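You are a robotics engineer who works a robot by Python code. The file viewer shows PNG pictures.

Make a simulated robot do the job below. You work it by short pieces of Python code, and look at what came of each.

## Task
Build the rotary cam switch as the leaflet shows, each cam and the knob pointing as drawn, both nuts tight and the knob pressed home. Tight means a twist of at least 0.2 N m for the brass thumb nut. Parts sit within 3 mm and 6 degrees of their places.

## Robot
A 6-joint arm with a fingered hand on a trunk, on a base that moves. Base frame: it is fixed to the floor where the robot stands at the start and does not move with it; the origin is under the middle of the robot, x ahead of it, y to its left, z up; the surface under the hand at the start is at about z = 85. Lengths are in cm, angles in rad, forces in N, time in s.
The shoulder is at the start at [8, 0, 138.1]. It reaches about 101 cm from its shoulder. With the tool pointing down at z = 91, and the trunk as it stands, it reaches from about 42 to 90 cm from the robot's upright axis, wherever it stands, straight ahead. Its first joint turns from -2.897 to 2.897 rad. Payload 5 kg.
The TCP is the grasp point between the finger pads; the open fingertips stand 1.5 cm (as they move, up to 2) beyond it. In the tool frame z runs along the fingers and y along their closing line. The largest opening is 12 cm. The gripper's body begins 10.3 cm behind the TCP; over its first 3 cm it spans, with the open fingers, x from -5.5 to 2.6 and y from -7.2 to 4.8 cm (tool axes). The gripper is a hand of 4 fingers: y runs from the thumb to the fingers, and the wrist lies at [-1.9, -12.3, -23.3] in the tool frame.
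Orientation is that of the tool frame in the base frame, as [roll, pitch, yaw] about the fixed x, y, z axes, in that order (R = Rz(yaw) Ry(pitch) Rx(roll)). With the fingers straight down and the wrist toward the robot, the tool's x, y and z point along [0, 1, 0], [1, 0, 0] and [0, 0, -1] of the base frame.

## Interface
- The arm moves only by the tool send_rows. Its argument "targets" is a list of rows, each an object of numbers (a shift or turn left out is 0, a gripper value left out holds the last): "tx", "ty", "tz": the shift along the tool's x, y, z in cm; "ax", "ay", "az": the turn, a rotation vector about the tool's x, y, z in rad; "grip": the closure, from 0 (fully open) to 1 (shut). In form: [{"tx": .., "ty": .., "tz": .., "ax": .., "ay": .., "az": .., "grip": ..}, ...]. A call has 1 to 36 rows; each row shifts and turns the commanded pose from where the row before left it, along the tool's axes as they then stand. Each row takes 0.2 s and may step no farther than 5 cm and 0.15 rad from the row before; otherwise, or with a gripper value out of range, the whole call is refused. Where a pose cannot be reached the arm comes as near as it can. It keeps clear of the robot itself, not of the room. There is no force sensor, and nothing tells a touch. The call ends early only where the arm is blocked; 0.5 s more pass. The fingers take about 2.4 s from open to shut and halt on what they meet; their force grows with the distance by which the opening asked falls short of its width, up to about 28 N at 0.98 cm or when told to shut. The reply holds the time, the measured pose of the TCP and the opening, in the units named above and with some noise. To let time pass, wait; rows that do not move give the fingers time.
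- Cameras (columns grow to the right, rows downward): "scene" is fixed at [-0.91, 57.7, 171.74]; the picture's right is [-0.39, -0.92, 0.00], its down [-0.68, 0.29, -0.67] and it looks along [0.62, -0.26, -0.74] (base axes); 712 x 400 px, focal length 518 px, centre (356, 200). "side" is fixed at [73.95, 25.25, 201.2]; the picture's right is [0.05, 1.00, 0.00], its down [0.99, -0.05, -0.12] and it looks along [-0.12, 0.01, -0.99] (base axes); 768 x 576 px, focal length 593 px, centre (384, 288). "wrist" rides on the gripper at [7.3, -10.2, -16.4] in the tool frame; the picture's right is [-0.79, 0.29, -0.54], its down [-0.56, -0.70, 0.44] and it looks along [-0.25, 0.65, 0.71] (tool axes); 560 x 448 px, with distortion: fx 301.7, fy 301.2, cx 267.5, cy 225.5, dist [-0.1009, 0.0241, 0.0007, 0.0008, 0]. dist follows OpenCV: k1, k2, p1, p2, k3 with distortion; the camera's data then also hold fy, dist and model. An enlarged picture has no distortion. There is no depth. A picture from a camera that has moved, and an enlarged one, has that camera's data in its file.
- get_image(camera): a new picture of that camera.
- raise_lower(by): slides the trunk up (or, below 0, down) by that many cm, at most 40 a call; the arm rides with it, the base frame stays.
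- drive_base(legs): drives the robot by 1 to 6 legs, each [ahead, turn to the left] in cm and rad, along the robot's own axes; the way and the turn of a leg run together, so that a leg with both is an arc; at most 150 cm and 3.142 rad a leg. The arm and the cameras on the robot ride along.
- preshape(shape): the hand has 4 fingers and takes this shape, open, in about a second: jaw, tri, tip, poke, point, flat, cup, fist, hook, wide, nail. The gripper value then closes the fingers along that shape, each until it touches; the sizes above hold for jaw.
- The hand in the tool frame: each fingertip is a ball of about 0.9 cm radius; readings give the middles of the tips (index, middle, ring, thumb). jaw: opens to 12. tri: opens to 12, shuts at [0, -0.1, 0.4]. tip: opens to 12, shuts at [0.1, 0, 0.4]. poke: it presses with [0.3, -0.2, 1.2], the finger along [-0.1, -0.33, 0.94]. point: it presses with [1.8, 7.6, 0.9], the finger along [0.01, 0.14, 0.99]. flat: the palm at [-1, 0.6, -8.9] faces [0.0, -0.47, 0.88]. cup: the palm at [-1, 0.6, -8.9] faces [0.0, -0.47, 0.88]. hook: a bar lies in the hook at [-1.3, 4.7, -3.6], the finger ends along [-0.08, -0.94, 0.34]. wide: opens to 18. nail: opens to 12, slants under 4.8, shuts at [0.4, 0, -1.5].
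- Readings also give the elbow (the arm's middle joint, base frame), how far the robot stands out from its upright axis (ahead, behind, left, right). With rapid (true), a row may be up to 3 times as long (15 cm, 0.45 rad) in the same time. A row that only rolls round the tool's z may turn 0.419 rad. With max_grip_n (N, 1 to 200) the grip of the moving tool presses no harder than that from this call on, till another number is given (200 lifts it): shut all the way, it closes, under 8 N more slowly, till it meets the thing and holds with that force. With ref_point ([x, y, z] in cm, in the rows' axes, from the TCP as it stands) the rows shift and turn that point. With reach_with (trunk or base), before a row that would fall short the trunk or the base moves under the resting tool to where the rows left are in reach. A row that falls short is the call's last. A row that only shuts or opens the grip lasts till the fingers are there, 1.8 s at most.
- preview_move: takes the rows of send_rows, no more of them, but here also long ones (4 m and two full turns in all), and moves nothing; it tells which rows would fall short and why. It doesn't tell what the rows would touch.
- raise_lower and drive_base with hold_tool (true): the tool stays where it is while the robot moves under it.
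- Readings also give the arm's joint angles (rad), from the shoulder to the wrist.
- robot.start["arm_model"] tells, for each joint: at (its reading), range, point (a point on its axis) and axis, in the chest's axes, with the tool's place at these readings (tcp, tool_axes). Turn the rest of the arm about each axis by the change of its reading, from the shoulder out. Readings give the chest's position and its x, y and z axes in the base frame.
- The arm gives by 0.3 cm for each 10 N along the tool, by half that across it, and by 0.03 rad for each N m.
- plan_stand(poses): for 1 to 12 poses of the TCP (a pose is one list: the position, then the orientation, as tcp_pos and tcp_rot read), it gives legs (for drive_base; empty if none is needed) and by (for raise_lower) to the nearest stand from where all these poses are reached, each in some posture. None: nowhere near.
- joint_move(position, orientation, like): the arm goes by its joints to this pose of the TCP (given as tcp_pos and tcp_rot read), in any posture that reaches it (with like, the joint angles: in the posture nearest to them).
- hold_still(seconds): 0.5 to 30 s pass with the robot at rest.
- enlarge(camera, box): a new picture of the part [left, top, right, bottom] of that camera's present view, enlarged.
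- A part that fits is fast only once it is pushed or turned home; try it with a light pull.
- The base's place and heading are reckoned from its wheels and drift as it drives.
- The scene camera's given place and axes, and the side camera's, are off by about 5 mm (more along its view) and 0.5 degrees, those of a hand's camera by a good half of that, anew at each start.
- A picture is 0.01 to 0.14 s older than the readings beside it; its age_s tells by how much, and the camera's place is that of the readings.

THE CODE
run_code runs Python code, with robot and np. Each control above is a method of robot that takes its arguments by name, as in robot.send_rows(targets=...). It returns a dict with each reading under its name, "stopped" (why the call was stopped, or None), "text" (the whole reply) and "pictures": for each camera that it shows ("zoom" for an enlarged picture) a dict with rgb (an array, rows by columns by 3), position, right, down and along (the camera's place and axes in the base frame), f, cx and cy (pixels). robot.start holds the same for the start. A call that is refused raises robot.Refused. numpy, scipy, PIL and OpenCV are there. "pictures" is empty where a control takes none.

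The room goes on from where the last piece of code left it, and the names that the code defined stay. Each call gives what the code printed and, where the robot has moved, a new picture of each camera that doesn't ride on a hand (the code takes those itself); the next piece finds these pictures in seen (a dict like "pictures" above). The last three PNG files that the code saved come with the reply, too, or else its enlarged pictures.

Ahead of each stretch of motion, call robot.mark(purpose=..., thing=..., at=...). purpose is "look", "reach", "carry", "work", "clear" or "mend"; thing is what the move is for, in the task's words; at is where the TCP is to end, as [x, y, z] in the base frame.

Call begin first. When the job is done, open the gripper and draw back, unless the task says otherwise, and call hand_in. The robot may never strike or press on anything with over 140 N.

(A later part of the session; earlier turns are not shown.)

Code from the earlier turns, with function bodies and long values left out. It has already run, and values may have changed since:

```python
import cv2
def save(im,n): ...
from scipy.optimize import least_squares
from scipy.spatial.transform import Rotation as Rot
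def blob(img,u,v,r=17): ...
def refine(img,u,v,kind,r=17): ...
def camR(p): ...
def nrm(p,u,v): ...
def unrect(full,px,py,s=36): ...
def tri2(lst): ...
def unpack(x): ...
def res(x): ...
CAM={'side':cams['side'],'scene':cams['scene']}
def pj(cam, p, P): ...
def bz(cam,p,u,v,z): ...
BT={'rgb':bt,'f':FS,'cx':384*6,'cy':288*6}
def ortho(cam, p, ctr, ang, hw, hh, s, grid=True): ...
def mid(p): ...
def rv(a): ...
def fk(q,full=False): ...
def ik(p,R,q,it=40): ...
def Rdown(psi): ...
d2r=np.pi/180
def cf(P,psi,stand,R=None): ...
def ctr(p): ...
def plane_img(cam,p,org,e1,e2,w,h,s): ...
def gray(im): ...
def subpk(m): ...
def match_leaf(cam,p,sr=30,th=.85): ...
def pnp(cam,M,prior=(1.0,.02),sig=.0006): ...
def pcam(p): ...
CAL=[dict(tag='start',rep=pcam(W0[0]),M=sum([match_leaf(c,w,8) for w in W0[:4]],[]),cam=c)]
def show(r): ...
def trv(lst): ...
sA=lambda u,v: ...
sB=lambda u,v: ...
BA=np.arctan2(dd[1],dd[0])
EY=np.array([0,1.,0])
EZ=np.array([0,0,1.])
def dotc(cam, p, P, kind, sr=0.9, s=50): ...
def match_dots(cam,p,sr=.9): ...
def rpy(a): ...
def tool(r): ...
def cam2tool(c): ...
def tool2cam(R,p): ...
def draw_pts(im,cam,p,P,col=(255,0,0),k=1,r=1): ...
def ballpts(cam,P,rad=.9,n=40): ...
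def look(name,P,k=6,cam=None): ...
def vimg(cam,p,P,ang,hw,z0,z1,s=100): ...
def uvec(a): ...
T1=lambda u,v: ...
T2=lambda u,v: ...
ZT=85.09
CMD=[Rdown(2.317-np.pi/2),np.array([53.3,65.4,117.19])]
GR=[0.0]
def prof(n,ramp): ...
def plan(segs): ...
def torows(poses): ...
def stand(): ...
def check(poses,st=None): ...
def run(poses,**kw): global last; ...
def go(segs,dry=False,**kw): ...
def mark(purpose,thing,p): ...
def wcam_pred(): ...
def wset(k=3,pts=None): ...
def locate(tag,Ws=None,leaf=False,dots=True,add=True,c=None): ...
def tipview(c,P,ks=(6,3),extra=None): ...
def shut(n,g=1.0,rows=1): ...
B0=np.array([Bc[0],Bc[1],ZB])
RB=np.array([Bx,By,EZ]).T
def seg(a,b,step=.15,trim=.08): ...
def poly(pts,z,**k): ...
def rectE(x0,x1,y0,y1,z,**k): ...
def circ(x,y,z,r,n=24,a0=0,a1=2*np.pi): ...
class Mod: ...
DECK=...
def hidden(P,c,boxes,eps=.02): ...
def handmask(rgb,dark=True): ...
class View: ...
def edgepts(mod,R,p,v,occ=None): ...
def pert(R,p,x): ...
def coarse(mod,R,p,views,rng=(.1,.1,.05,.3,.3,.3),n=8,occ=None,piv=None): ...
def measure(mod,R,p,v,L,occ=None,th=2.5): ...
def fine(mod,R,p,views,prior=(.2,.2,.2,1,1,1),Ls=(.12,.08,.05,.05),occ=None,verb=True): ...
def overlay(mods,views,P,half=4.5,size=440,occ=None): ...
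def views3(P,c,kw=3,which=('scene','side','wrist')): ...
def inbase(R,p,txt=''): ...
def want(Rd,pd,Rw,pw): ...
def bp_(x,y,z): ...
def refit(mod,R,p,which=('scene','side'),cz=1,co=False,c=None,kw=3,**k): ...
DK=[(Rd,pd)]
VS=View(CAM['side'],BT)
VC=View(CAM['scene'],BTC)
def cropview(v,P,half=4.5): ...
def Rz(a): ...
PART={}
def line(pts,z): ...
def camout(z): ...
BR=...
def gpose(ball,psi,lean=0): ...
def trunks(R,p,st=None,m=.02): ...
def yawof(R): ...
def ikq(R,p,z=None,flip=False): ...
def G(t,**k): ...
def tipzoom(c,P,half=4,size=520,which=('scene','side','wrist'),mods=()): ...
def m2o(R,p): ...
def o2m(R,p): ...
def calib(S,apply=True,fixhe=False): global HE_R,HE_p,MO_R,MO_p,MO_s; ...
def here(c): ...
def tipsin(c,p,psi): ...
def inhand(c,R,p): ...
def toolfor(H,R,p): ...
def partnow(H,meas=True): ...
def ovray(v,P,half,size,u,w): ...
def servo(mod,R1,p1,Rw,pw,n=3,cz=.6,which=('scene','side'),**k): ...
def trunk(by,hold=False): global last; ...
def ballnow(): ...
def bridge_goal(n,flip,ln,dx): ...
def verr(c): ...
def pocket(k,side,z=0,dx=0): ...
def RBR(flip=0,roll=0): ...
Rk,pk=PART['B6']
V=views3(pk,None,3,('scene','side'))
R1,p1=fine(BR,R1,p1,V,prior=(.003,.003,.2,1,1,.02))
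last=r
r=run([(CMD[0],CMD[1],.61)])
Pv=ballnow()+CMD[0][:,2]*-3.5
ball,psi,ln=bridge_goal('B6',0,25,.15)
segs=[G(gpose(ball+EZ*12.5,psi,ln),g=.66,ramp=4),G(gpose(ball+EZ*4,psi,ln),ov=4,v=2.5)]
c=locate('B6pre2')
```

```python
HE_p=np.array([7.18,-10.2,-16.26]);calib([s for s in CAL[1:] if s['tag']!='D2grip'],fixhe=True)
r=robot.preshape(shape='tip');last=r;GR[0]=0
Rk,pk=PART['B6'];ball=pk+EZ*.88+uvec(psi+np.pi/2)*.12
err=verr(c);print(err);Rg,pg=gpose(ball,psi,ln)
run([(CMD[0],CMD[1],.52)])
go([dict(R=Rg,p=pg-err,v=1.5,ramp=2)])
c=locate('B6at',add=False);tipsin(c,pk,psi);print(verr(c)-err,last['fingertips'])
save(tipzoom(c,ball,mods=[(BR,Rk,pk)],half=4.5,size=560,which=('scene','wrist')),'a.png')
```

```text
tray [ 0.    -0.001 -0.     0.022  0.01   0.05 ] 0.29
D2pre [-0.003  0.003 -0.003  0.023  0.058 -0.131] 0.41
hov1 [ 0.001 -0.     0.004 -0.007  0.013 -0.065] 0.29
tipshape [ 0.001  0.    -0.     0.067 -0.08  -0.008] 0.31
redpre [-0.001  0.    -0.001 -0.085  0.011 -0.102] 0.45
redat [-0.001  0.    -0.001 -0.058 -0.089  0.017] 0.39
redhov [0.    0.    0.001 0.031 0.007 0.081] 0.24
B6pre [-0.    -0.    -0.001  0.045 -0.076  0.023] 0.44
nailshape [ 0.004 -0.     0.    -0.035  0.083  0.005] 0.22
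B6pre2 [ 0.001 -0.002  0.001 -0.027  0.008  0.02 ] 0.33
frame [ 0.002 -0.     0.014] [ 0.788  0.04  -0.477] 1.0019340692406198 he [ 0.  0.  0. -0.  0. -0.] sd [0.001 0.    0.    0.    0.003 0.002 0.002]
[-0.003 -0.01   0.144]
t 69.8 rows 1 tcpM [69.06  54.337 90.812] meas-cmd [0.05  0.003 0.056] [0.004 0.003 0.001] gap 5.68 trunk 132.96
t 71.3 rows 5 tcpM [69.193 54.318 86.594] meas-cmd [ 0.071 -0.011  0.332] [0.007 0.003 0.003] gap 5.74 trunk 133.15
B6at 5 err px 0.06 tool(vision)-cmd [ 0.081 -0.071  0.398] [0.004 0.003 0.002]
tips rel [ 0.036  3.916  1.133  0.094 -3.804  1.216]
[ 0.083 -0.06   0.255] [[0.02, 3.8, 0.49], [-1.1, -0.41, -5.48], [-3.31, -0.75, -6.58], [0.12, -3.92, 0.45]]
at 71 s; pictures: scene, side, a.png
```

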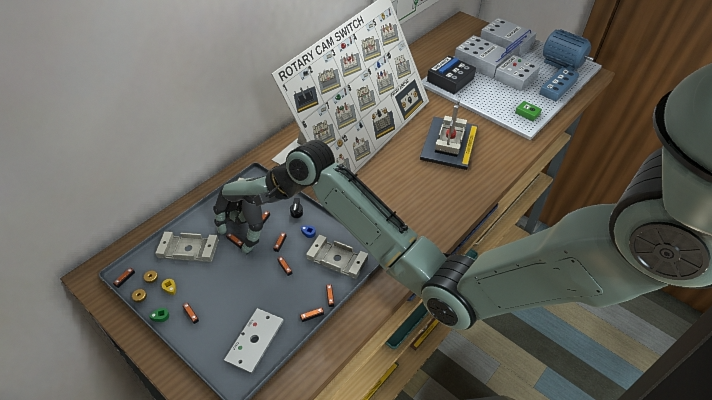

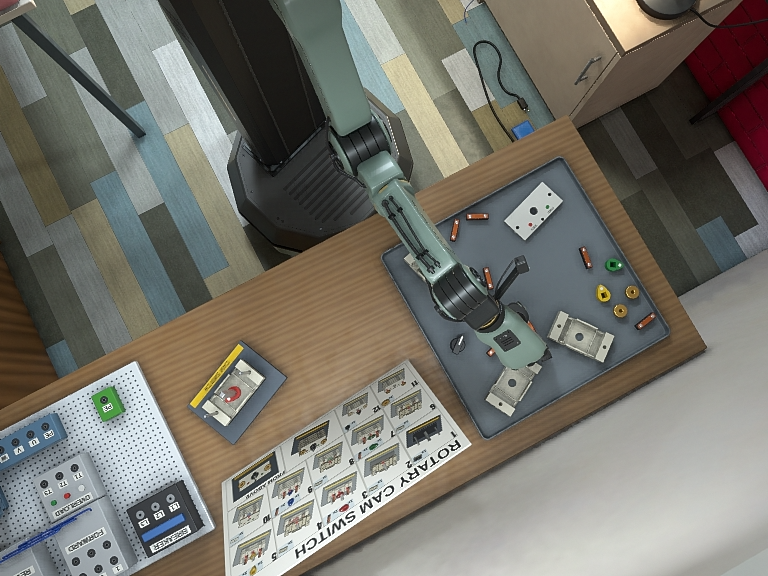

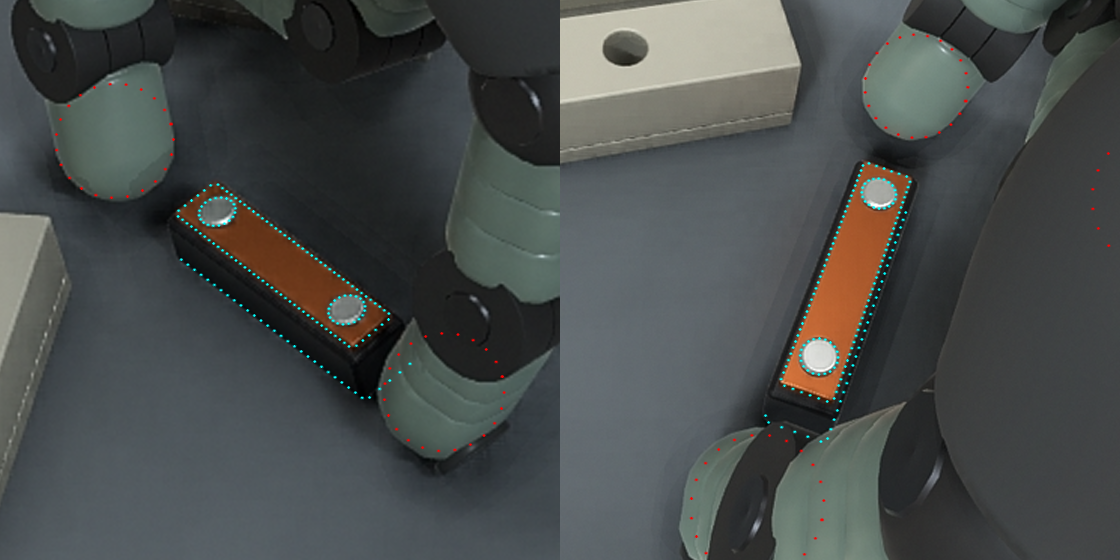

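```python
Rc,pc=o2m(*CMD);piv=pc+Rc@np.array([0,-3.1,.45]);D=rv(uvec(psi+np.pi/2)*.028)
go([dict(R=D@Rc,p=piv+D@(pc-piv)+EZ*.10,n=1)])
r=shut(4);print(r['fingertips'])
c=locate('B6grip',add=False);tipsin(c,pk,psi)
def fitheld(mod,R,p,c,which=('scene','wrist'),co=None,kw=3,cz=.6,**k):
    V=views3(p+EZ*cz,c,kw,which)
    if co:R,p=coarse(mod,R,p,V,rng=co,n=6)
    R,p=fine(mod,R,p,V,**({'prior':(.1,.1,.1,.3,.3,.2),'Ls':(.2,.15,.1,.05,.05)}|k));return R,p,V
R1,p1,V=fitheld(BR,Rk,pk,c);print(p1-pk,Rot.from_matrix(Rk.T@R1).as_rotvec()/d2r)
i1=overlay([(BR,R1,p1)],V,pk+EZ,4,400);H=inhand(c,R1,p1)
save(i1,'a.png')
```

```text
t 72.0 rows 1 tcpM [69.312 54.39  86.634] meas-cmd [0.181 0.055 0.359] [ 0.008 -0.008 -0.007] gap 5.77 trunk 133.14
t 74.1 rows 1 tcpM [69.342 54.411 86.614] meas-cmd [0.211 0.075 0.339] [ 0.01  -0.011 -0.009] gap 4.14 trunk 133.14
[[0.13, 3.51, 0.49], [-1.13, -0.45, -6.22], [-3.34, -0.8, -7.11], [0.05, -2.38, 0.27]]
B6grip 5 err px 0.07 tool(vision)-cmd [0.282 0.036 0.445] [ 0.008 -0.012 -0.01 ]
tips rel [ 0.097  3.863  1.194 -0.012 -2.025  1.438]
fit n [80, 82] med 0.33 sd [0.006 0.008 0.003 0.014 0.008 0.012]
[-0.029  0.067  0.088] [ 4.037 -0.543 -0.093]
at 74 s; pictures: scene, side, a.png
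```

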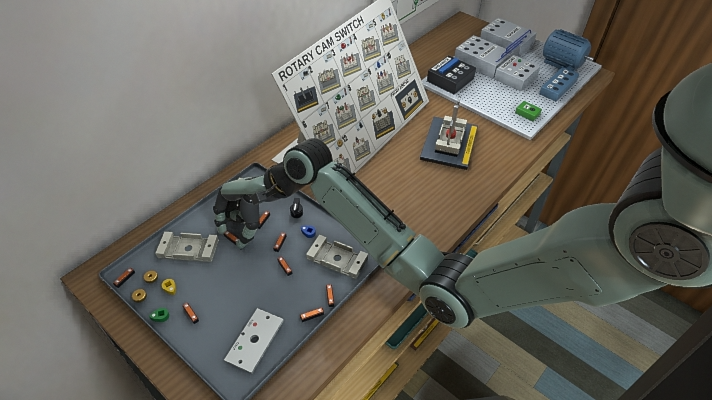

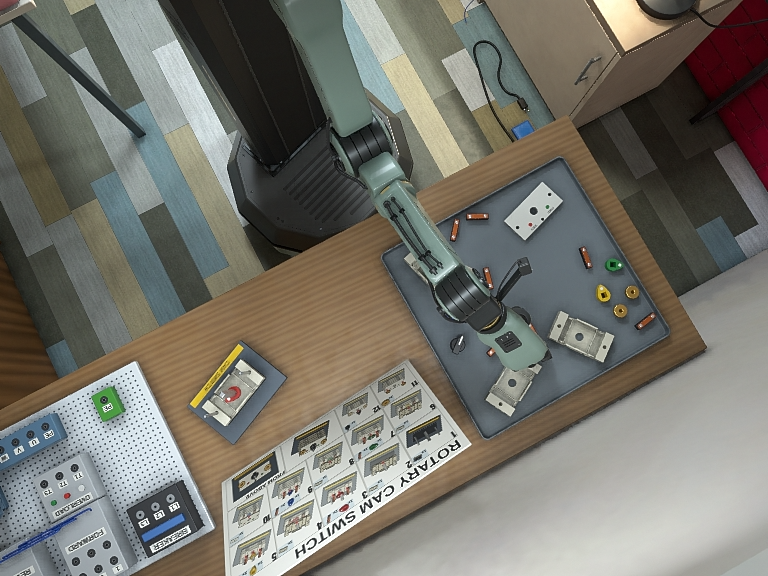

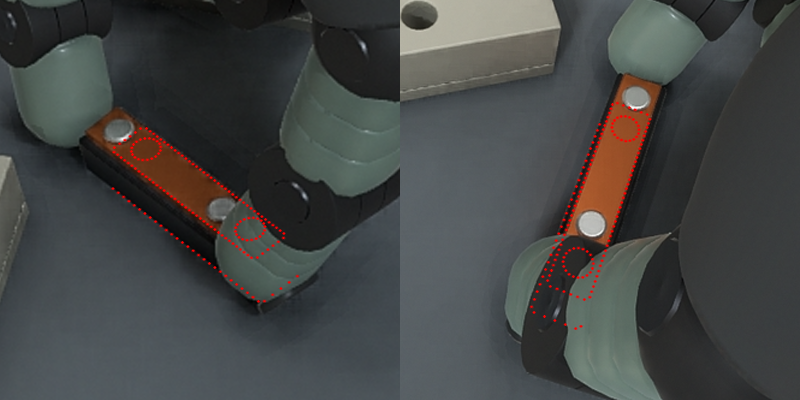

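```python
R1,p1,V=fitheld(BR,Rk,pk+uvec(psi)*.85,c,co=(.1,.05,.05,.2,.2,.1));print(p1-pk,Rot.from_matrix(Rk.T@R1).as_rotvec()/d2r)
i1=overlay([(BR,R1,p1)],V,p1+EZ,4,400);H=inhand(c,R1,p1);print(H[1])
Rc,pc=o2m(*CMD);r=go([dict(R=Rc,p=pc+EZ*1.5,n=3,ramp=1)]);print(r['fingertips'])
c=locate('B6lift',add=False);Rt,pt=cam2tool(c)
R1,p1,V=fitheld(BR,Rt@H[0],pt+Rt@H[1],c,co=(.15,.1,.05,.4,.4,.5));print(p1-pk,Rot.from_matrix(Rk.T@R1).as_rotvec()/d2r,inhand(c,R1,p1)[1])
save(np.hstack([i1,overlay([(BR,R1,p1)],V,p1+EZ,4,400)]),'a.png')
```

```text
fit n [128, 134] med 0.42 sd [0.005 0.005 0.002 0.009 0.006 0.009]
[0.662 0.417 0.074] [ 3.856 -0.18  -0.136]
[-0.416  0.442  1.516]
t 75.2 rows 3 tcpM [69.222 54.346 87.866] meas-cmd [0.091 0.011 0.092] [ 0.005 -0.002 -0.007] gap 3.47 trunk 133.1
[[0.16, 2.74, 0.43], [-1.15, -0.35, -6.34], [-3.31, -0.73, -7.28], [-0.01, -2.21, 0.29]]
B6lift 7 err px 0.13 tool(vision)-cmd [0.136 0.037 0.15 ] [ 0.002 -0.    -0.007]
fit n [76, 53] med 0.43 sd [0.006 0.007 0.003 0.014 0.006 0.016]
[ 0.381  0.222 -0.119] [-1.219  0.376  0.681] [-1.111  0.294  2.733]
at 76 s; pictures: scene, side, a.png
```

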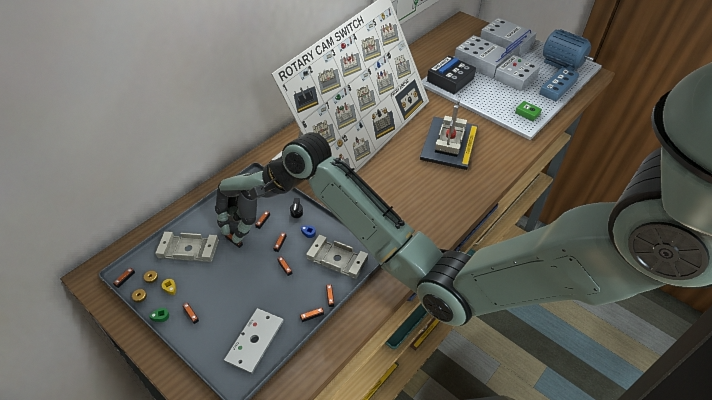

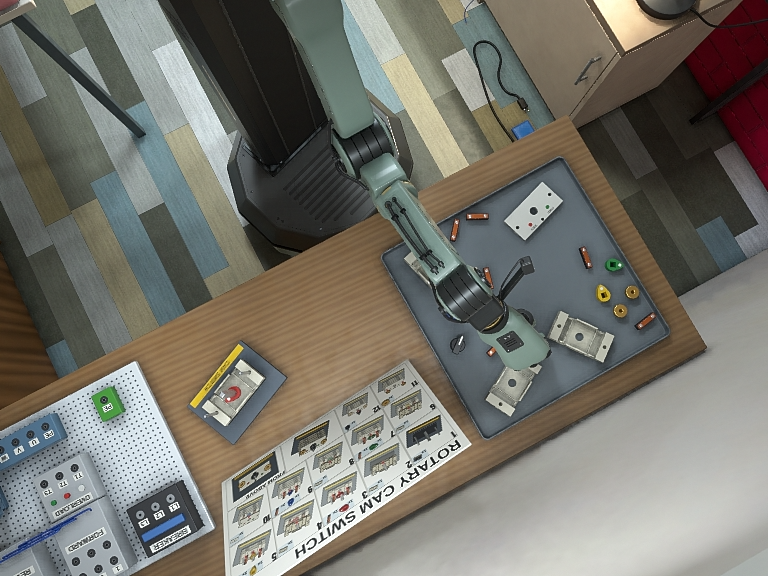

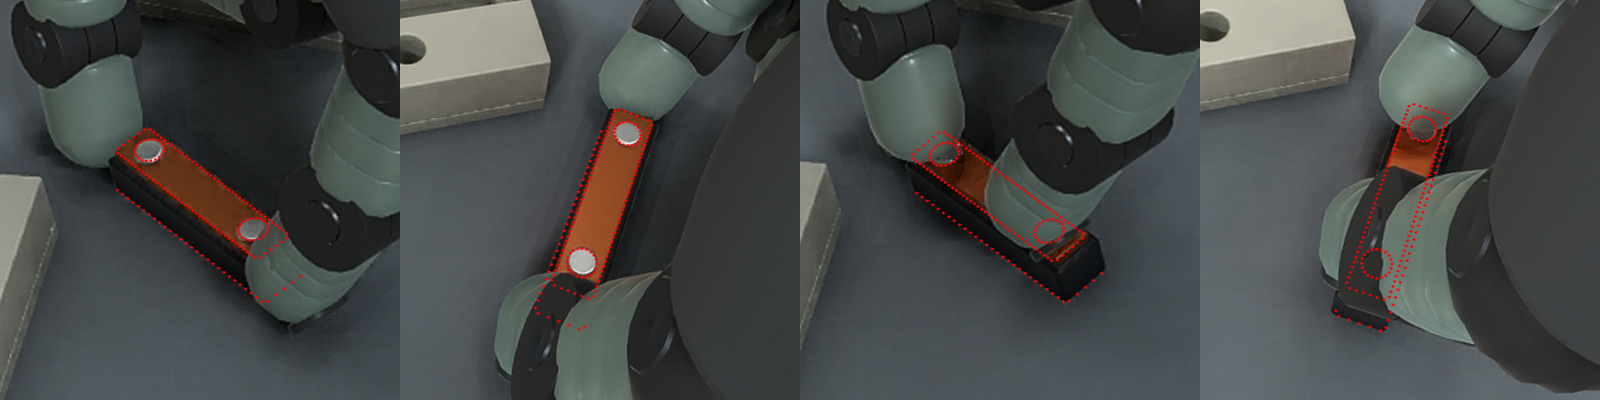

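```python
Rk,pk=PART['B6'];V=views3(pk,None,3,('scene',))
R1,p1=coarse(BR,Rk,pk+uvec(psi)*.44,V,rng=(.001,.001,.1,.2,.2,.001),n=6);R1,p1=fine(BR,R1,p1,V,prior=(.002,.002,.2,1,1,.005));print(p1-pk,Rot.from_matrix(Rk.T@R1).as_rotvec()/d2r)
p1[2]=ZT;PART['B6']=(Rz(yawof(R1)),p1)
NM=np.array([.3,0,-.3])   # midpoint between the nail tips in the tool frame
def npose(pt_,psi,lean=0):
    R=Rdown(psi)@rv(EY*lean);return R,np.array(pt_,float)-R@NM
for i in range(1,9):
    R,p=PART['B%d'%i];a=yawof(R);s=''
    for f in(0,1):
        aa=a+np.pi*f;ps=(aa-np.pi/2+np.pi)%(2*np.pi)-np.pi;g=p-1.7*uvec(aa)
        s+='  psi %d grip %s %s %s'%(ps/d2r,g[:2].round(1),trunks(*npose(g,ps)),trunks(*npose(g+EZ*7,ps)))
    print(i,s)
for sd in(-1,1):print([trunks(*npose(bp_(sd*3.3,-3.9,z),BA)) for z in(.75,6,11)])
im=ortho(CAM['side'],BT,[63,55,85.8],-np.pi/2,28,24,16,grid=False)
def o2px(P):return (int((28-(P[1]-55))*16),int((24-(P[0]-63))*16))
for i,f in [(1,0),(2,1),(2,0),(3,0),(3,1),(4,1),(5,1),(6,0),(7,0),(7,1),(8,1)]:
    R,p=PART['B%d'%i];aa=yawof(R)+np.pi*f;g=p-1.7*uvec(aa);y=uvec(aa-np.pi/2);x=uvec(aa)
    for y0,y1,col in[(-6.2,-1,(255,0,0)),(1,4.6,(0,255,255))]:
        cv2.polylines(im,[np.array([o2px(g+x*a+y*b) for a,b in[(-1.15,y0),(1.15,y0),(1.15,y1),(-1.15,y1)]])],True,col,1)
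    cv2.putText(im,'%d/%d'%(i,f),o2px(g-y*5),0,.45,(255,255,0),1)
save(im,'a.png')
```

```text
fit n [75] med 0.55 sd [0.004 0.002 0.005 0.011 0.008 0.005]
[ 0.292  0.243 -0.   ] [-0.084  0.014  1.135]
1   psi -1 grip [46.3 43.8] (126, 156) (133, 156)  psi 178 grip [46.4 47.2] (150, 156) None
2   psi -105 grip [47.2 41.3] (155, 156) None  psi 74 grip [50.5 40.5] (124, 156) (131, 156)
3   psi -79 grip [57.1 46.5] (146, 156) (153, 156)  psi 100 grip [60.5 47.1] (123, 156) (130, 156)
4   psi -130 grip [63.7 47. ] None None  psi 49 grip [66.2 44.7] (112, 156) (119, 156)
5   psi -138 grip [71.1 48.7] None None  psi 41 grip [73.3 46.2] (105, 156) (112, 156)
6   psi -61 grip [67.8 53.8] (129, 143) (136, 150)  psi 118 grip [70.8 55.4] (110, 135) (117, 142)
7   psi -74 grip [53.9 65.8] (131, 132) (138, 139)  psi 105 grip [57.2 66.7] (106, 150) (112, 156)
8   psi -145 grip [67.6 78.2] None None  psi 34 grip [69.5 75.4] (100, 138) (100, 145)
[(116, 156), (121, 156), (126, 156)]
[(110, 156), (115, 156), (120, 156)]
at 76 s; pictures: a.png
```

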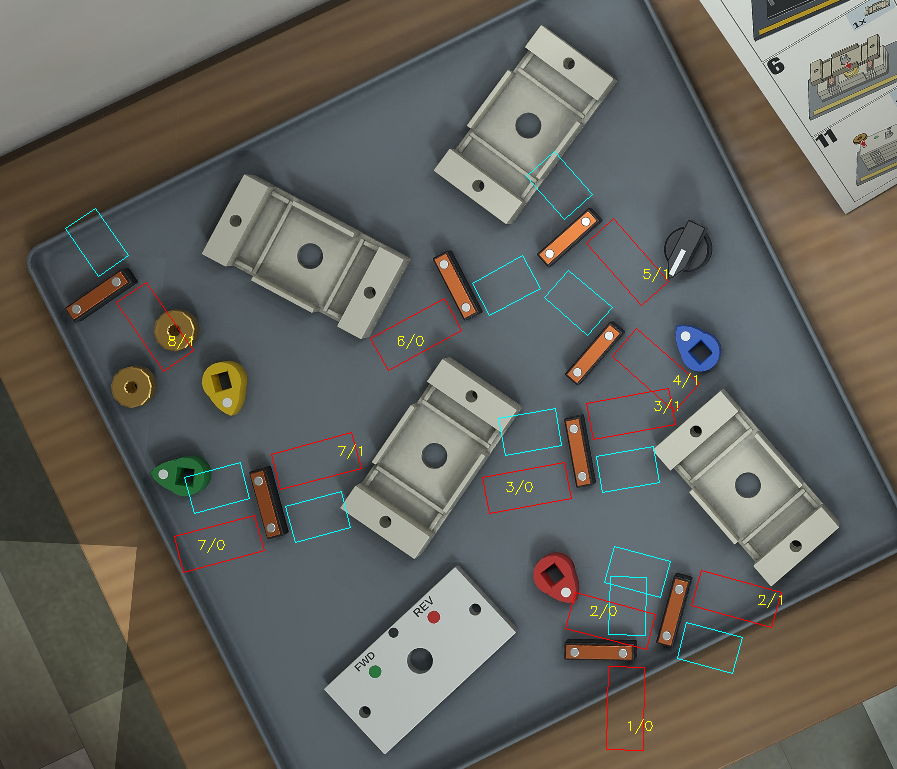

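```python
def nail_goal(n,f,off=1.7):
    R,p=PART[n];aa=yawof(R)+np.pi*f;ps=(aa-np.pi/2+np.pi)%(2*np.pi)-np.pi;return p-off*uvec(aa),ps,Rz(aa),p
g,psi,Rk,pk=nail_goal('B6',0)
mark('mend','contact bridge',g)
trunk(5.0)
r=robot.preshape(shape='nail');last=r;GR[0]=0
go([G(npose(g+EZ*4.5,psi),g=.81,ramp=3),G(npose(g+EZ*2.2,psi),ov=2,n=4)]);print(last['fingertips'])
c=locate('B6pre3');tipsin(c,pk,psi)
save(tipzoom(c,g+EZ*2.5,mods=[(BR,Rk,pk)],half=5,size=500),'a.png')
```

```text
t 77.3 trunk [10.03, 8.27, 138.12] meas-cmd [ 0.021 -0.009  0.002] [ 0.003  0.    -0.005] None
t 82.3 rows 18 tcpM [67.688 53.714 87.043] meas-cmd [0.148 0.038 0.053] [0.004 0.    0.001] gap 2.38 trunk 138.12
[[0.39, 2.12, -1.49], [-1.12, -0.38, -5.54], [-3.29, -0.83, -6.66], [0.27, -2.13, -1.58]]
B6pre3 8 err px 0.17 tool(vision)-cmd [ 0.015 -0.056  0.172] [ 0.002 -0.     0.   ]
tips rel [-1.625  2.179  3.559 -1.746 -2.071  3.655]
at 82 s; pictures: scene, side, a.png
```

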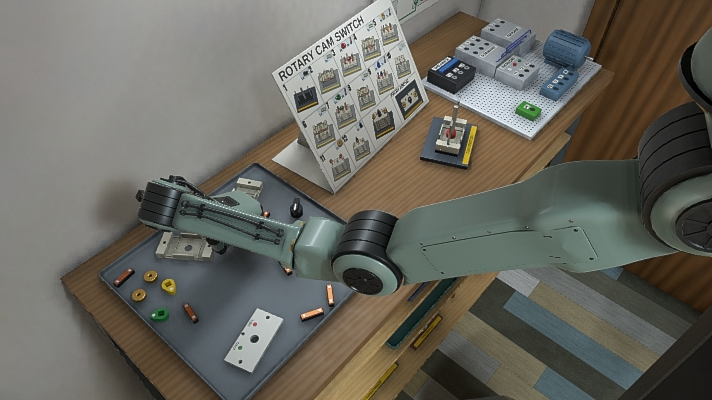

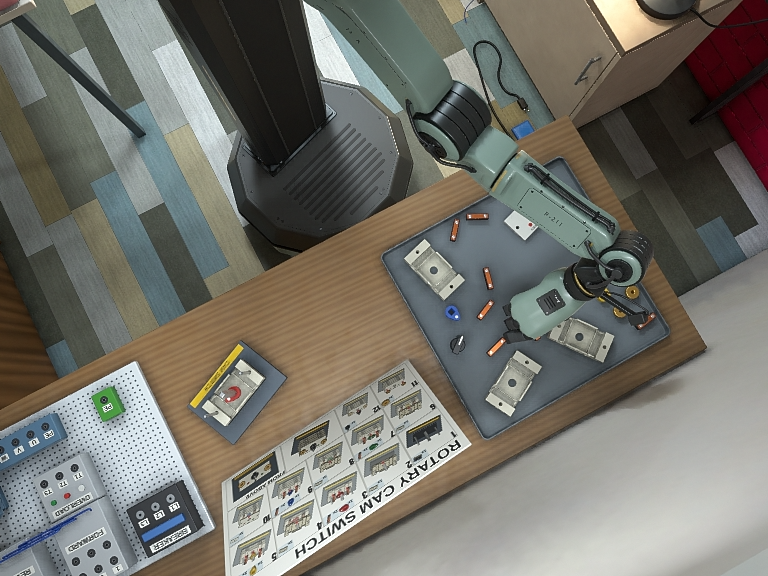

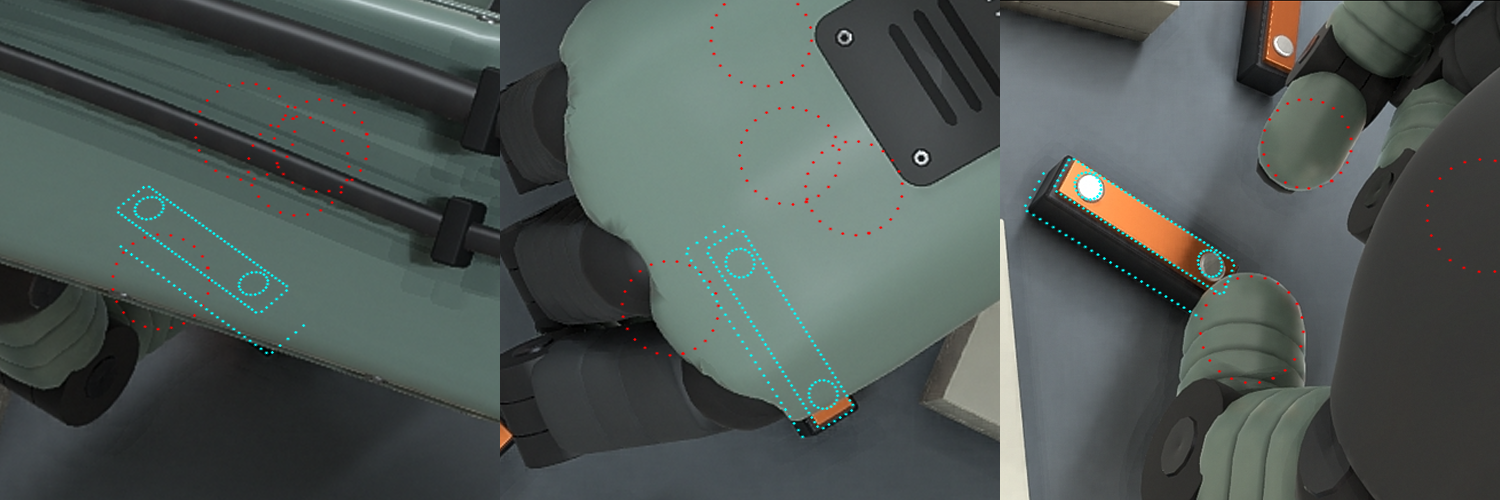

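```python
err=verr(c);Rc,pc=o2m(*CMD)
go([dict(R=Rc,p=pc-EZ*2.47-uvec(psi)*.05,v=1.2,ramp=2)])
c=locate('B6at',add=False);tipsin(c,pk,psi);print('give',verr(c)-err)
r=shut(5);print(r['fingertips'])
c=locate('B6grip',add=False);tipsin(c,pk,psi);print('give',verr(c)-err)
R1,p1,V=fitheld(BR,Rk,pk,c,which=('wrist',),co=(.1,.02,.1,.15,.15,.02),kw=4,prior=(.1,.1,.1,.3,.3,.05));print(p1-pk,Rot.from_matrix(Rk.T@R1).as_rotvec()/d2r)
save(overlay([(BR,R1,p1)],V,p1+EZ*.6,3.5,560),'a.png')
```

```text
t 83.6 rows 5 tcpM [67.619 53.729 84.638] meas-cmd [0.102 0.009 0.118] [0.004 0.    0.001] gap 2.36 trunk 138.12
B6at 5 err px 0.21 tool(vision)-cmd [ 0.068 -0.075  0.137] [0.003 0.    0.001]
tips rel [-1.585  2.172  1.053 -1.709 -2.078  1.153]
give [ 0.053 -0.018 -0.034]
t 85.3 rows 1 tcpM [67.619 53.729 84.648] meas-cmd [0.102 0.009 0.128] [0.004 0.    0.001] gap 0.6 trunk 138.12
[[0.62, 1.1, -1.42], [-1.11, -0.35, -6.33], [-3.31, -0.81, -7.05], [0.32, -1.5, -1.71]]
B6grip 5 err px 0.22 tool(vision)-cmd [ 0.062 -0.08   0.136] [ 0.003 -0.     0.001]
tips rel [-1.365  1.153  0.984 -1.668 -1.446  1.281]
give [ 0.047 -0.023 -0.035]
fit n [137] med 0.41 sd [0.008 0.009 0.006 0.009 0.036 0.044]
[-0.19   0.287  0.156] [4.128 1.079 2.381]
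at 85 s; pictures: scene, side, a.png
```

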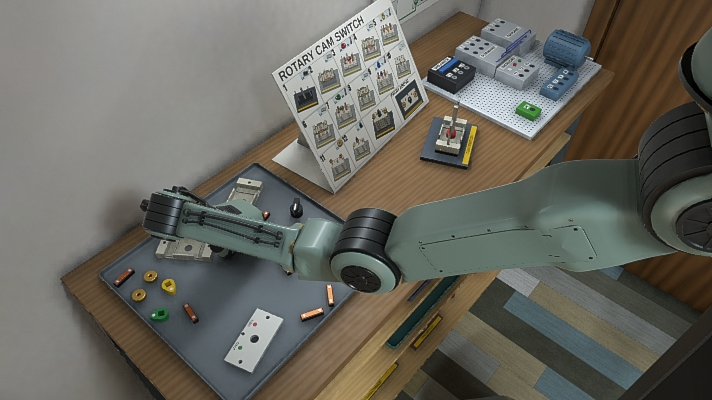

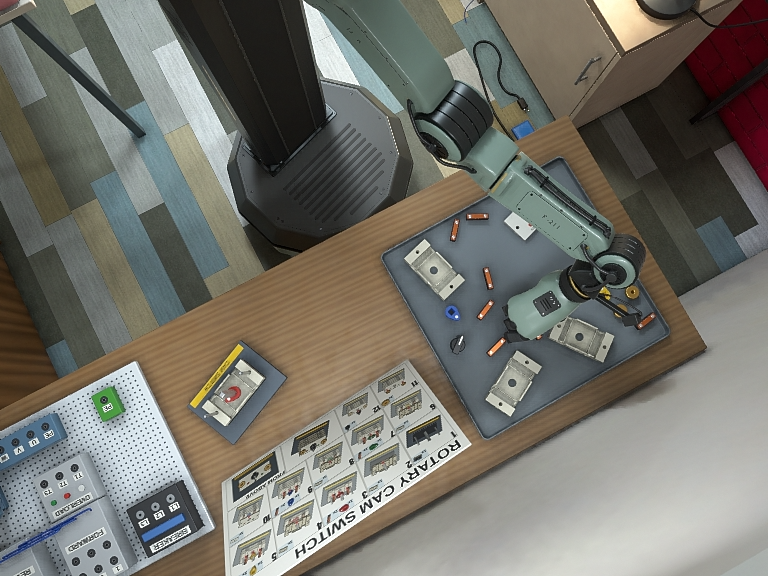

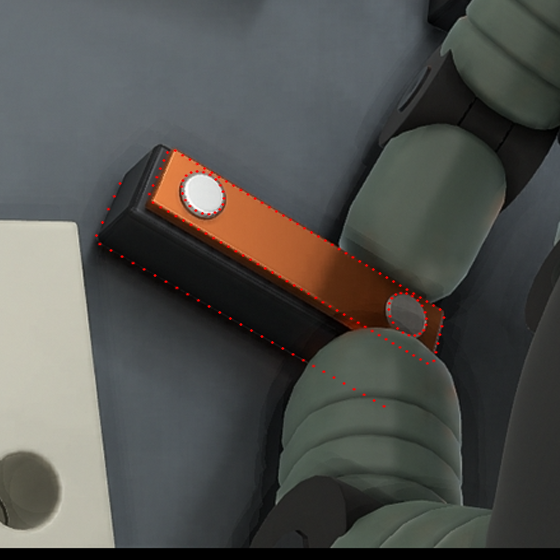

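```python
Rc,pc=o2m(*CMD)
r=go([dict(R=Rc,p=pc-EZ*.22,n=1)]);print(r['fingertips'])
c=locate('B6grip',add=False);tipsin(c,pk,psi);print('give',verr(c)-err)
R1,p1,V=fitheld(BR,R1,p1,c,which=('wrist',),kw=4,prior=(.1,.1,.1,.3,.3,.05));print(p1-pk,Rot.from_matrix(Rk.T@R1).as_rotvec()/d2r)
i1=overlay([(BR,R1,p1)],V,p1+EZ*.6,3.5,450);H=inhand(c,R1,p1);print(H[1])
r=go([dict(R=Rc,p=pc+EZ*1.4,n=3,ramp=1)]);print(r['fingertips'])
c=locate('B6lift',add=False);Rt,pt=cam2tool(c)
R1,p1,V=fitheld(BR,Rt@H[0],pt+Rt@H[1],c,which=('wrist',),kw=4,co=(.15,.15,.1,.2,.2,.3));print(p1-pk,Rot.from_matrix(Rk.T@R1).as_rotvec()/d2r,inhand(c,R1,p1)[1])
save(np.hstack([i1,overlay([(BR,R1,p1)],V,p1+EZ*.6,3.5,450)]),'a.png')
```

```text
t 85.9 rows 1 tcpM [67.719 53.75  84.518] meas-cmd [0.203 0.03  0.217] [ 0.005 -0.001  0.001] gap 0.61 trunk 138.12
[[0.67, 1.15, -1.46], [-1.1, -0.38, -6.82], [-3.32, -0.76, -7.54], [0.32, -1.5, -1.71]]
B6grip 5 err px 0.18 tool(vision)-cmd [ 0.085 -0.054  0.267] [ 0.004 -0.002  0.001]
tips rel [-1.285  1.191  0.937 -1.638 -1.459  1.192]
give [0.071 0.003 0.096]
fit n [145] med 0.29 sd [0.007 0.008 0.005 0.007 0.027 0.034]
[-0.156  0.302  0.127] [ 2.834 -0.976  3.53 ]
[ 1.96  -0.377 -0.641]
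t 86.8 rows 3 tcpM [67.689 53.697 85.951] meas-cmd [ 0.172 -0.024  0.031] [0.004 0.    0.001] gap 0.63 trunk 138.12
[[0.61, 1.15, -1.37], [-1.1, -0.38, -6.82], [-3.38, -0.56, -7.63], [0.32, -1.5, -1.71]]
B6lift 7 err px 0.17 tool(vision)-cmd [ 0.07  -0.065  0.092] [ 0.003 -0.001  0.001]
fit n [144] med 0.28 sd [0.006 0.008 0.006 0.008 0.029 0.038]
[-0.167  0.243  1.435] [ 3.47  -0.359  3.712] [ 1.939 -0.333 -0.507]
at 87 s; pictures: scene, side, a.png
```

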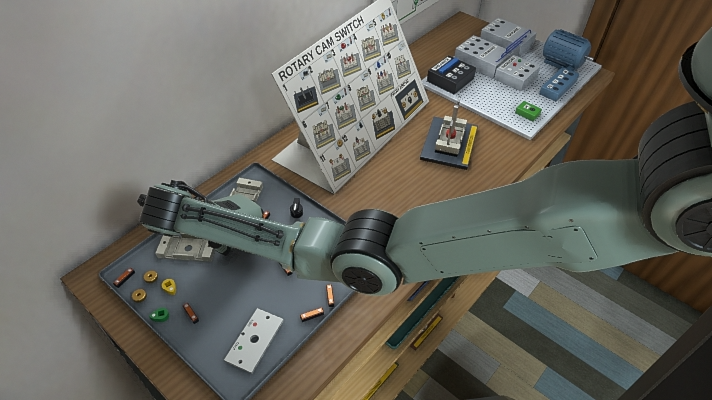

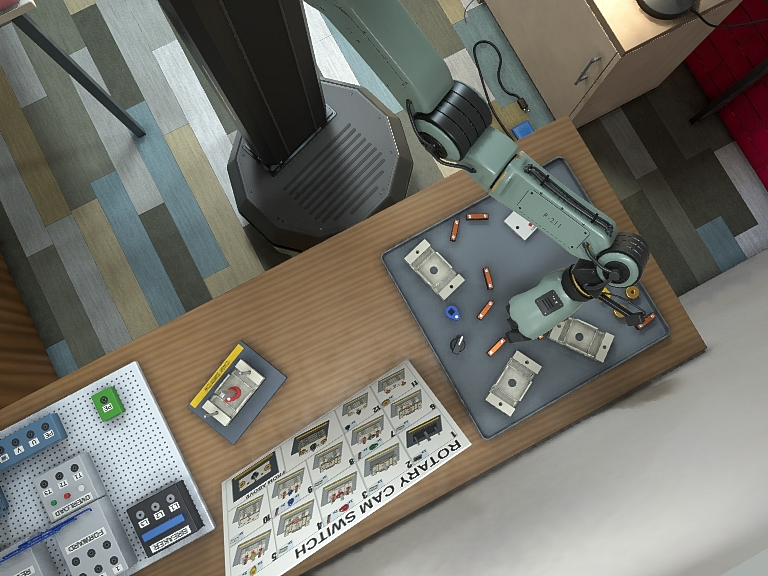

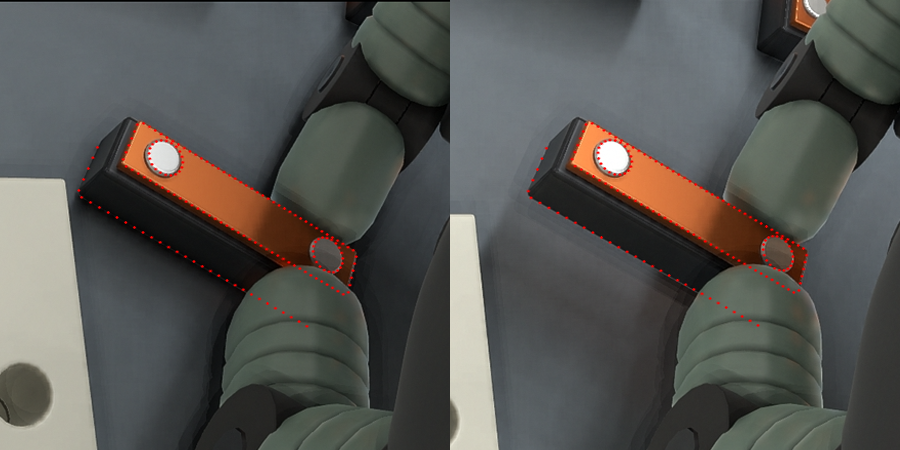

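```python
def mkBR(a):
    rd,hd,cx,cy,hc,bx,by,bz_=a
    def R4(x,y,z,n1,n2):
        s=np.linspace(-.93,.93,n1);t=np.linspace(-.7,.7,n2);o=[]
        for sg in(-1,1):
            o.append(np.c_[s*x,0*s+sg*y,0*s+z,0*s+1,0*s,0*s]);o.append(np.c_[0*t+sg*x,t*y,0*t+z,0*t,0*t+1,0*t])
        return np.vstack(o)
    return Mod([circ(-1.5,0,hd,rd,20),circ(1.5,0,hd,rd,20),R4(cx,cy,hc,38,8),R4(bx,by,bz_,26,6)],[(-2.15,2.15,-.48,.48,0,.95),(-2.0,2.0,-.38,.38,0,hc)])
a0=np.array([.28,1.26,2.06,.41,1.15,2.19,.5,.02])
sets=[]
for n in['B1','B2','B3','B4','B5','B7','B8']:
    R,p=PART[n];vs=[cropview(VS,p),cropview(VC,p)]
    if n in('B5','B4'):vs.append(View(*look('wrist',p+EZ*.6,4,c)))
    sets.append((R,p,vs))
a=a0.copy()
for it in range(3):
    m=mkBR(a);D=[]
    for R,p,vs in sets:
        for v in vs:
            E,q,nn=measure(m,R,p,v,.08);ii=[np.argmin(np.abs(m.E-e).sum(1)) for e in E];D.append((R,p,v,np.array(ii,int),q,nn))
    def f(x):
        E=mkBR(x).E;return np.concatenate([((pj(v.cam,v.p,E[ii,:3]@R.T+p)-q)*nn).sum(1)/(.02*v.p['f']/np.linalg.norm(p-v.cam[1])) for R,p,v,ii,q,nn in D if len(ii)]+[(x-a0)/.1])
    a=least_squares(f,a,loss='cauchy').x
print(a);BR=mkBR(a)
save(np.hstack([overlay([(BR,*sets[i][:2])],sets[i][2][1:],sets[i][1]+EZ*.6,2.8,400) for i in(3,4)]),'a.png')
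R1,p1,V=fitheld(BR,R1,p1,c,which=('wrist',),kw=4);print(p1-pk,Rot.from_matrix(Rk.T@R1).as_rotvec()/d2r,inhand(c,R1,p1)[1])
```

```text
[0.262 1.266 2.041 0.408 1.187 2.195 0.545 0.068]
fit n [147] med 0.27 sd [0.006 0.007 0.005 0.008 0.028 0.036]
[-0.154  0.17   1.347] [1.757 0.491 3.11 ] [ 1.915 -0.262 -0.42 ]
at 87 s; pictures: a.png
```

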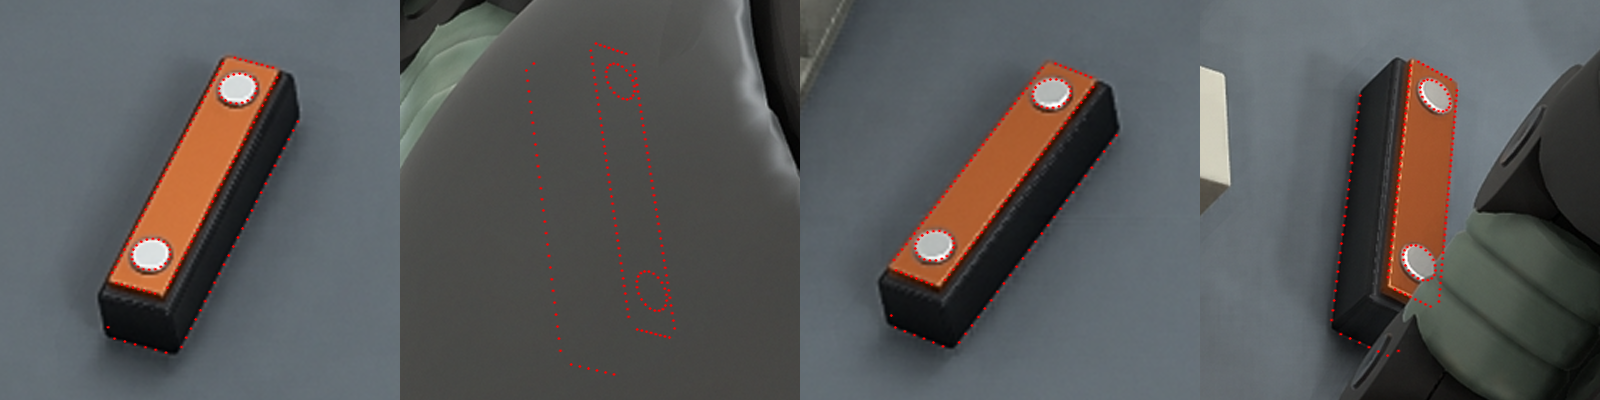

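```python
sN=[s for s in CAL if s['tag']=='nailshape'][0];Rt,pt=cam2tool(sN['cam'])
class _V:pass
def fakev(n):v=_V();v.cam=CAM[n];v.p=dict(f=3000.,cx=0,cy=0);return v
def tri_ov(P,half,size,a,b):
    A=np.zeros((3,3));bb=np.zeros(3);L=[]
    for n,uv in(('scene',a),('side',b)):
        o,d=ovray(fakev(n),P,half,size,*uv);d/=np.linalg.norm(d);M=np.eye(3)-np.outer(d,d);A+=M;bb+=M@o;L.append((M,o))
    X=np.linalg.solve(A,bb);return X,np.linalg.norm(L[0][0]@(X-L[0][1]))
for n,a,b in[('tIPcap',(715,486),(162,72)),('iDIPcap',(45,388),(682,490)),('iPIPcap',(8,210),(652,603)),('mDIPcap',(368,320),(357,405)),('ttip',(546,487),(296,194)),('itip',(153,459),(608,436)),('tnailfront',(493,543),(357,170))]:
    X,e=tri_ov(Pv,6.5,750,a,b);print(n,Rt.T@(X-pt),round(e,2))
print(sN['tips'])
save(np.zeros((8,8,3),'u1'),'a.png')
```

```text
tIPcap [ 1.208 -5.853 -2.545] 0.0
iDIPcap [ 1.222  5.057 -1.978] 0.06
iPIPcap [ 1.384  6.21  -4.722] 0.08
mDIPcap [-0.185  0.26  -3.817] 0.03
ttip [ 0.534 -3.134 -1.838] 0.07
itip [ 0.251  3.26  -0.962] 0.05
tnailfront [ 0.992 -2.641 -0.909] 0.05
[[0.19, 3.28, -1.14], [-1.13, -0.47, -5.68], [-3.3, -0.83, -6.69], [0.28, -3.21, -1.71]]
at 87 s; pictures: a.png
```

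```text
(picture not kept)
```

```python
H=inhand(c,R1,p1)
def dkp(k,x,y,z):
    Rdk,pdk=DK[k];return pdk+Rz(yawof(Rdk))@np.array([x,y,z],float)
def dkR(k,pitch=0):return Rz(yawof(DK[k][0])+np.pi/2)@rv(EY*pitch*d2r)
def indeck(k,R,p,txt=''):
    Rdk=Rz(yawof(DK[k][0]));q=Rdk.T@(p-DK[k][1]);a=Rot.from_matrix(dkR(k).T@R).as_euler('xyz')/d2r;print(txt,'in deck: pos',q,'roll,pitch,yaw',a.round(1));return q,a
th=toolfor(H,dkR(0,5),dkp(0,3.22,-2.6,2.5));Rc,pc=o2m(*CMD);print(trunks(*th))
mark('carry','contact bridge',th[1]-EZ*1.7)
top=th[1]+EZ*8.8
segs=[dict(R=Rc,p=pc+EZ*4,v=1.4,ramp=2),dict(R=Rc,p=[pc[0],pc[1],top[2]],ov=1,v=1.2,ramp=3),dict(R=th[0],p=top,ov=7,ramp=4),G(th,ov=2,v=2,ramp=3)]
P=go(segs,dry=True)
print([ (RB.T@(o2m(R,p)[1]+R@H[1]-B0)).round(1).tolist() for R,p,g in P[-13:]])
```

```text
(110, 156)
rows 33 margin,elbow (np.float64(-0.057330003505848826), np.float64(102.88252105529898)) max step 4.041352594727425 0.020049942191406923
[[-8.7, 7.3, 11.3], [-5.7, 4.8, 11.3], [-2.7, 2.3, 11.3], [-0.1, 0.2, 11.3], [1.7, -1.4, 11.3], [2.9, -2.3, 11.0], [3.2, -2.7, 10.1], [3.2, -2.7, 8.7], [3.2, -2.7, 6.9], [3.2, -2.7, 5.1], [3.2, -2.7, 3.7], [3.2, -2.7, 2.8], [3.2, -2.7, 2.5]]
at 87 s; pictures: none, as the robot has not moved
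```

```python
segs=[dict(R=Rc,p=pc+EZ*4.2,v=1.4,ramp=2),dict(R=th[0],p=pc+EZ*4.2,ov=3,n=7),dict(R=th[0],p=[top[0],top[1],pc[2]+4.2],ov=5,ramp=4),dict(R=th[0],p=top,ov=16,n=10),G(th,ov=2,v=2,ramp=3)]
P=go(segs,dry=True)
print([ (RB.T@(o2m(R,p)[1]+R@H[1]-B0)).round(1).tolist() for R,p,g in P[::2]])
if check(P)[0]>0:
    go(segs);print(last['fingertips'])
    c=locate('b1hov',leaf=True,dots=False);Rt,pt=cam2tool(c)
    R1,p1,V=fitheld(BR,Rt@H[0],pt+Rt@H[1],c,which=('scene','side','wrist'),kw=3,co=(.08,.08,.05,.2,.2,.2));indeck(0,R1,p1);print(inhand(c,R1,p1)[1])
    save(overlay([(BR,R1,p1),(DECK,*DK[0])],V,p1,5,520),'a.png')
```

```text
rows 30 margin,elbow (np.float64(0.12256930844819247), np.float64(102.34703518435967)) max step 4.063942885410543 0.07128868334722425
[[-44.7, 37.3, -0.4], [-44.7, 37.3, 2.1], [-44.5, 37.0, 3.4], [-41.8, 34.5, 3.3], [-36.2, 29.8, 3.5], [-30.1, 24.8, 5.2], [-24.1, 19.8, 7.3], [-18.0, 14.8, 9.4], [-11.9, 9.8, 11.1], [-5.9, 4.8, 11.3], [-0.2, 0.2, 11.3], [2.9, -2.3, 11.0], [3.2, -2.7, 8.7], [3.2, -2.7, 5.1], [3.2, -2.7, 2.8]]
t 93.1 rows 30 tcpM [77.948 -8.178 89.056] meas-cmd [ 0.038  0.122 -0.244] [ 0.006 -0.    -0.01 ] gap 0.62 trunk 138.21
[[0.61, 1.15, -1.37], [-1.1, -0.38, -6.82], [-3.38, -0.56, -7.63], [0.32, -1.5, -1.71]]
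b1hov 8 err px 0.09 tool(vision)-cmd [-0.08  -0.093 -0.004] [ 0.005  0.004 -0.009]
fit n [94, 119, 53] med 0.79 sd [0.006 0.006 0.004 0.007 0.007 0.01 ]
 in deck: pos [ 3.395 -2.71   2.544] roll,pitch,yaw [-8.5  7.4 -0.9]
[ 1.932 -0.107 -0.461]
at 93 s; pictures: scene, side, a.png
```

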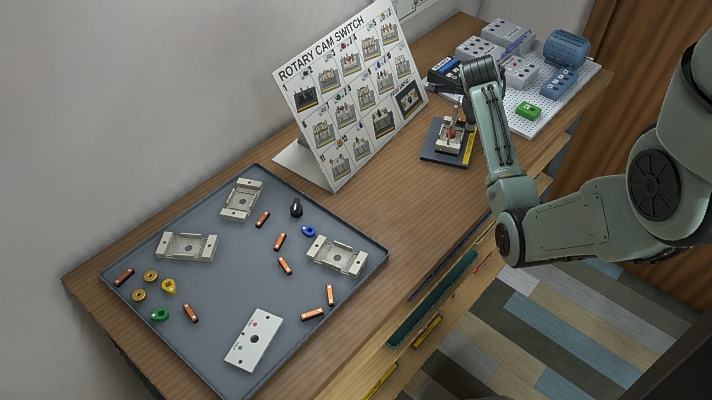

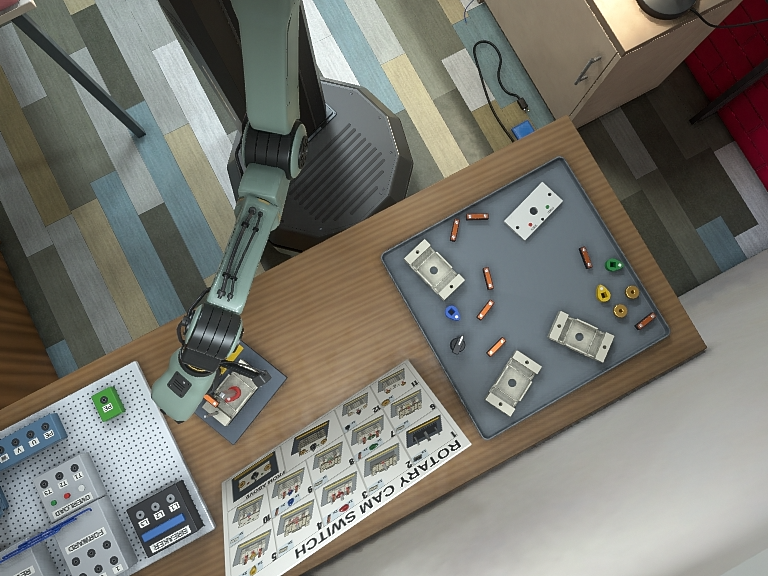

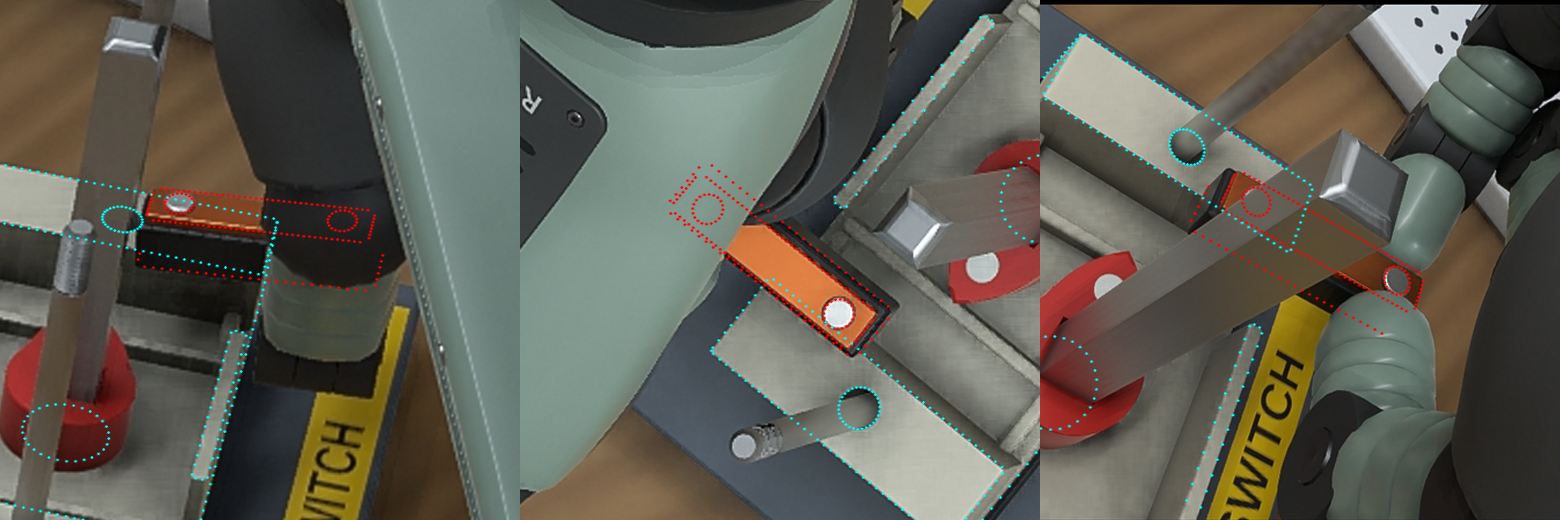

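```python
def cam_on(mod,R,p,c,P,k=2.5,prior=(.004,.004,.004,.15,.15,.15)):
    # refine the wrist camera against a known model
    v=View(*look('wrist',P,k,c));R2,p2=fine(mod,R,p,[v],prior=prior,Ls=(.2,.12,.08,.05,.05),verb=False)
    D=R@R2.T;return D@c[0],p+D@(c[1]-p2)
def posts_occ(P,cpos):
    q=(P-B0)@RB;cl=RB.T@(cpos-B0)
    return hidden(q,cl,np.array([(-.58,.58,-.58,.58,0,9.8),(-5.05,-4.35,-.35,.35,0,9.05),(4.35,5.05,-.35,.35,0,9.05)]))
BRT=Mod([BR.E[BR.E[:,2]>1]],BR.boxes)
c=cam_on(DECK,*DK[0],wcam_pred(),dkp(0,1,0,1));print('verr',verr(c));Rt,pt=cam2tool(c)
V=views3(p1+EZ*.6,c,4)
for m in(BRT,BR):
    R2,p2=fine(m,Rt@H[0],pt+Rt@H[1],V,prior=(.03,.03,.03,.3,.3,.3),Ls=(.15,.1,.06,.04,.04),occ=posts_occ);indeck(0,R2,p2);print(inhand(c,R2,p2)[1],H[1])
save(overlay([(BR,R2,p2)],V,p2+EZ*.6,2.8,520,occ=posts_occ),'a.png')
```

```text
verr [-0.07  -0.086  0.022]
fit n [68, 79, 38] med 0.41 sd [0.01  0.011 0.004 0.014 0.012 0.008]
 in deck: pos [ 3.228 -2.7    2.531] roll,pitch,yaw [-0.7  6.3 -0.5]
[ 1.919 -0.28  -0.436] [ 1.915 -0.262 -0.42 ]
fit n [92, 102, 48] med 0.4 sd [0.005 0.005 0.004 0.007 0.006 0.007]
 in deck: pos [ 3.206 -2.699  2.537] roll,pitch,yaw [ 0.3  6.4 -0.5]
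[ 1.918 -0.302 -0.442] [ 1.915 -0.262 -0.42 ]
at 93 s; pictures: a.png
```

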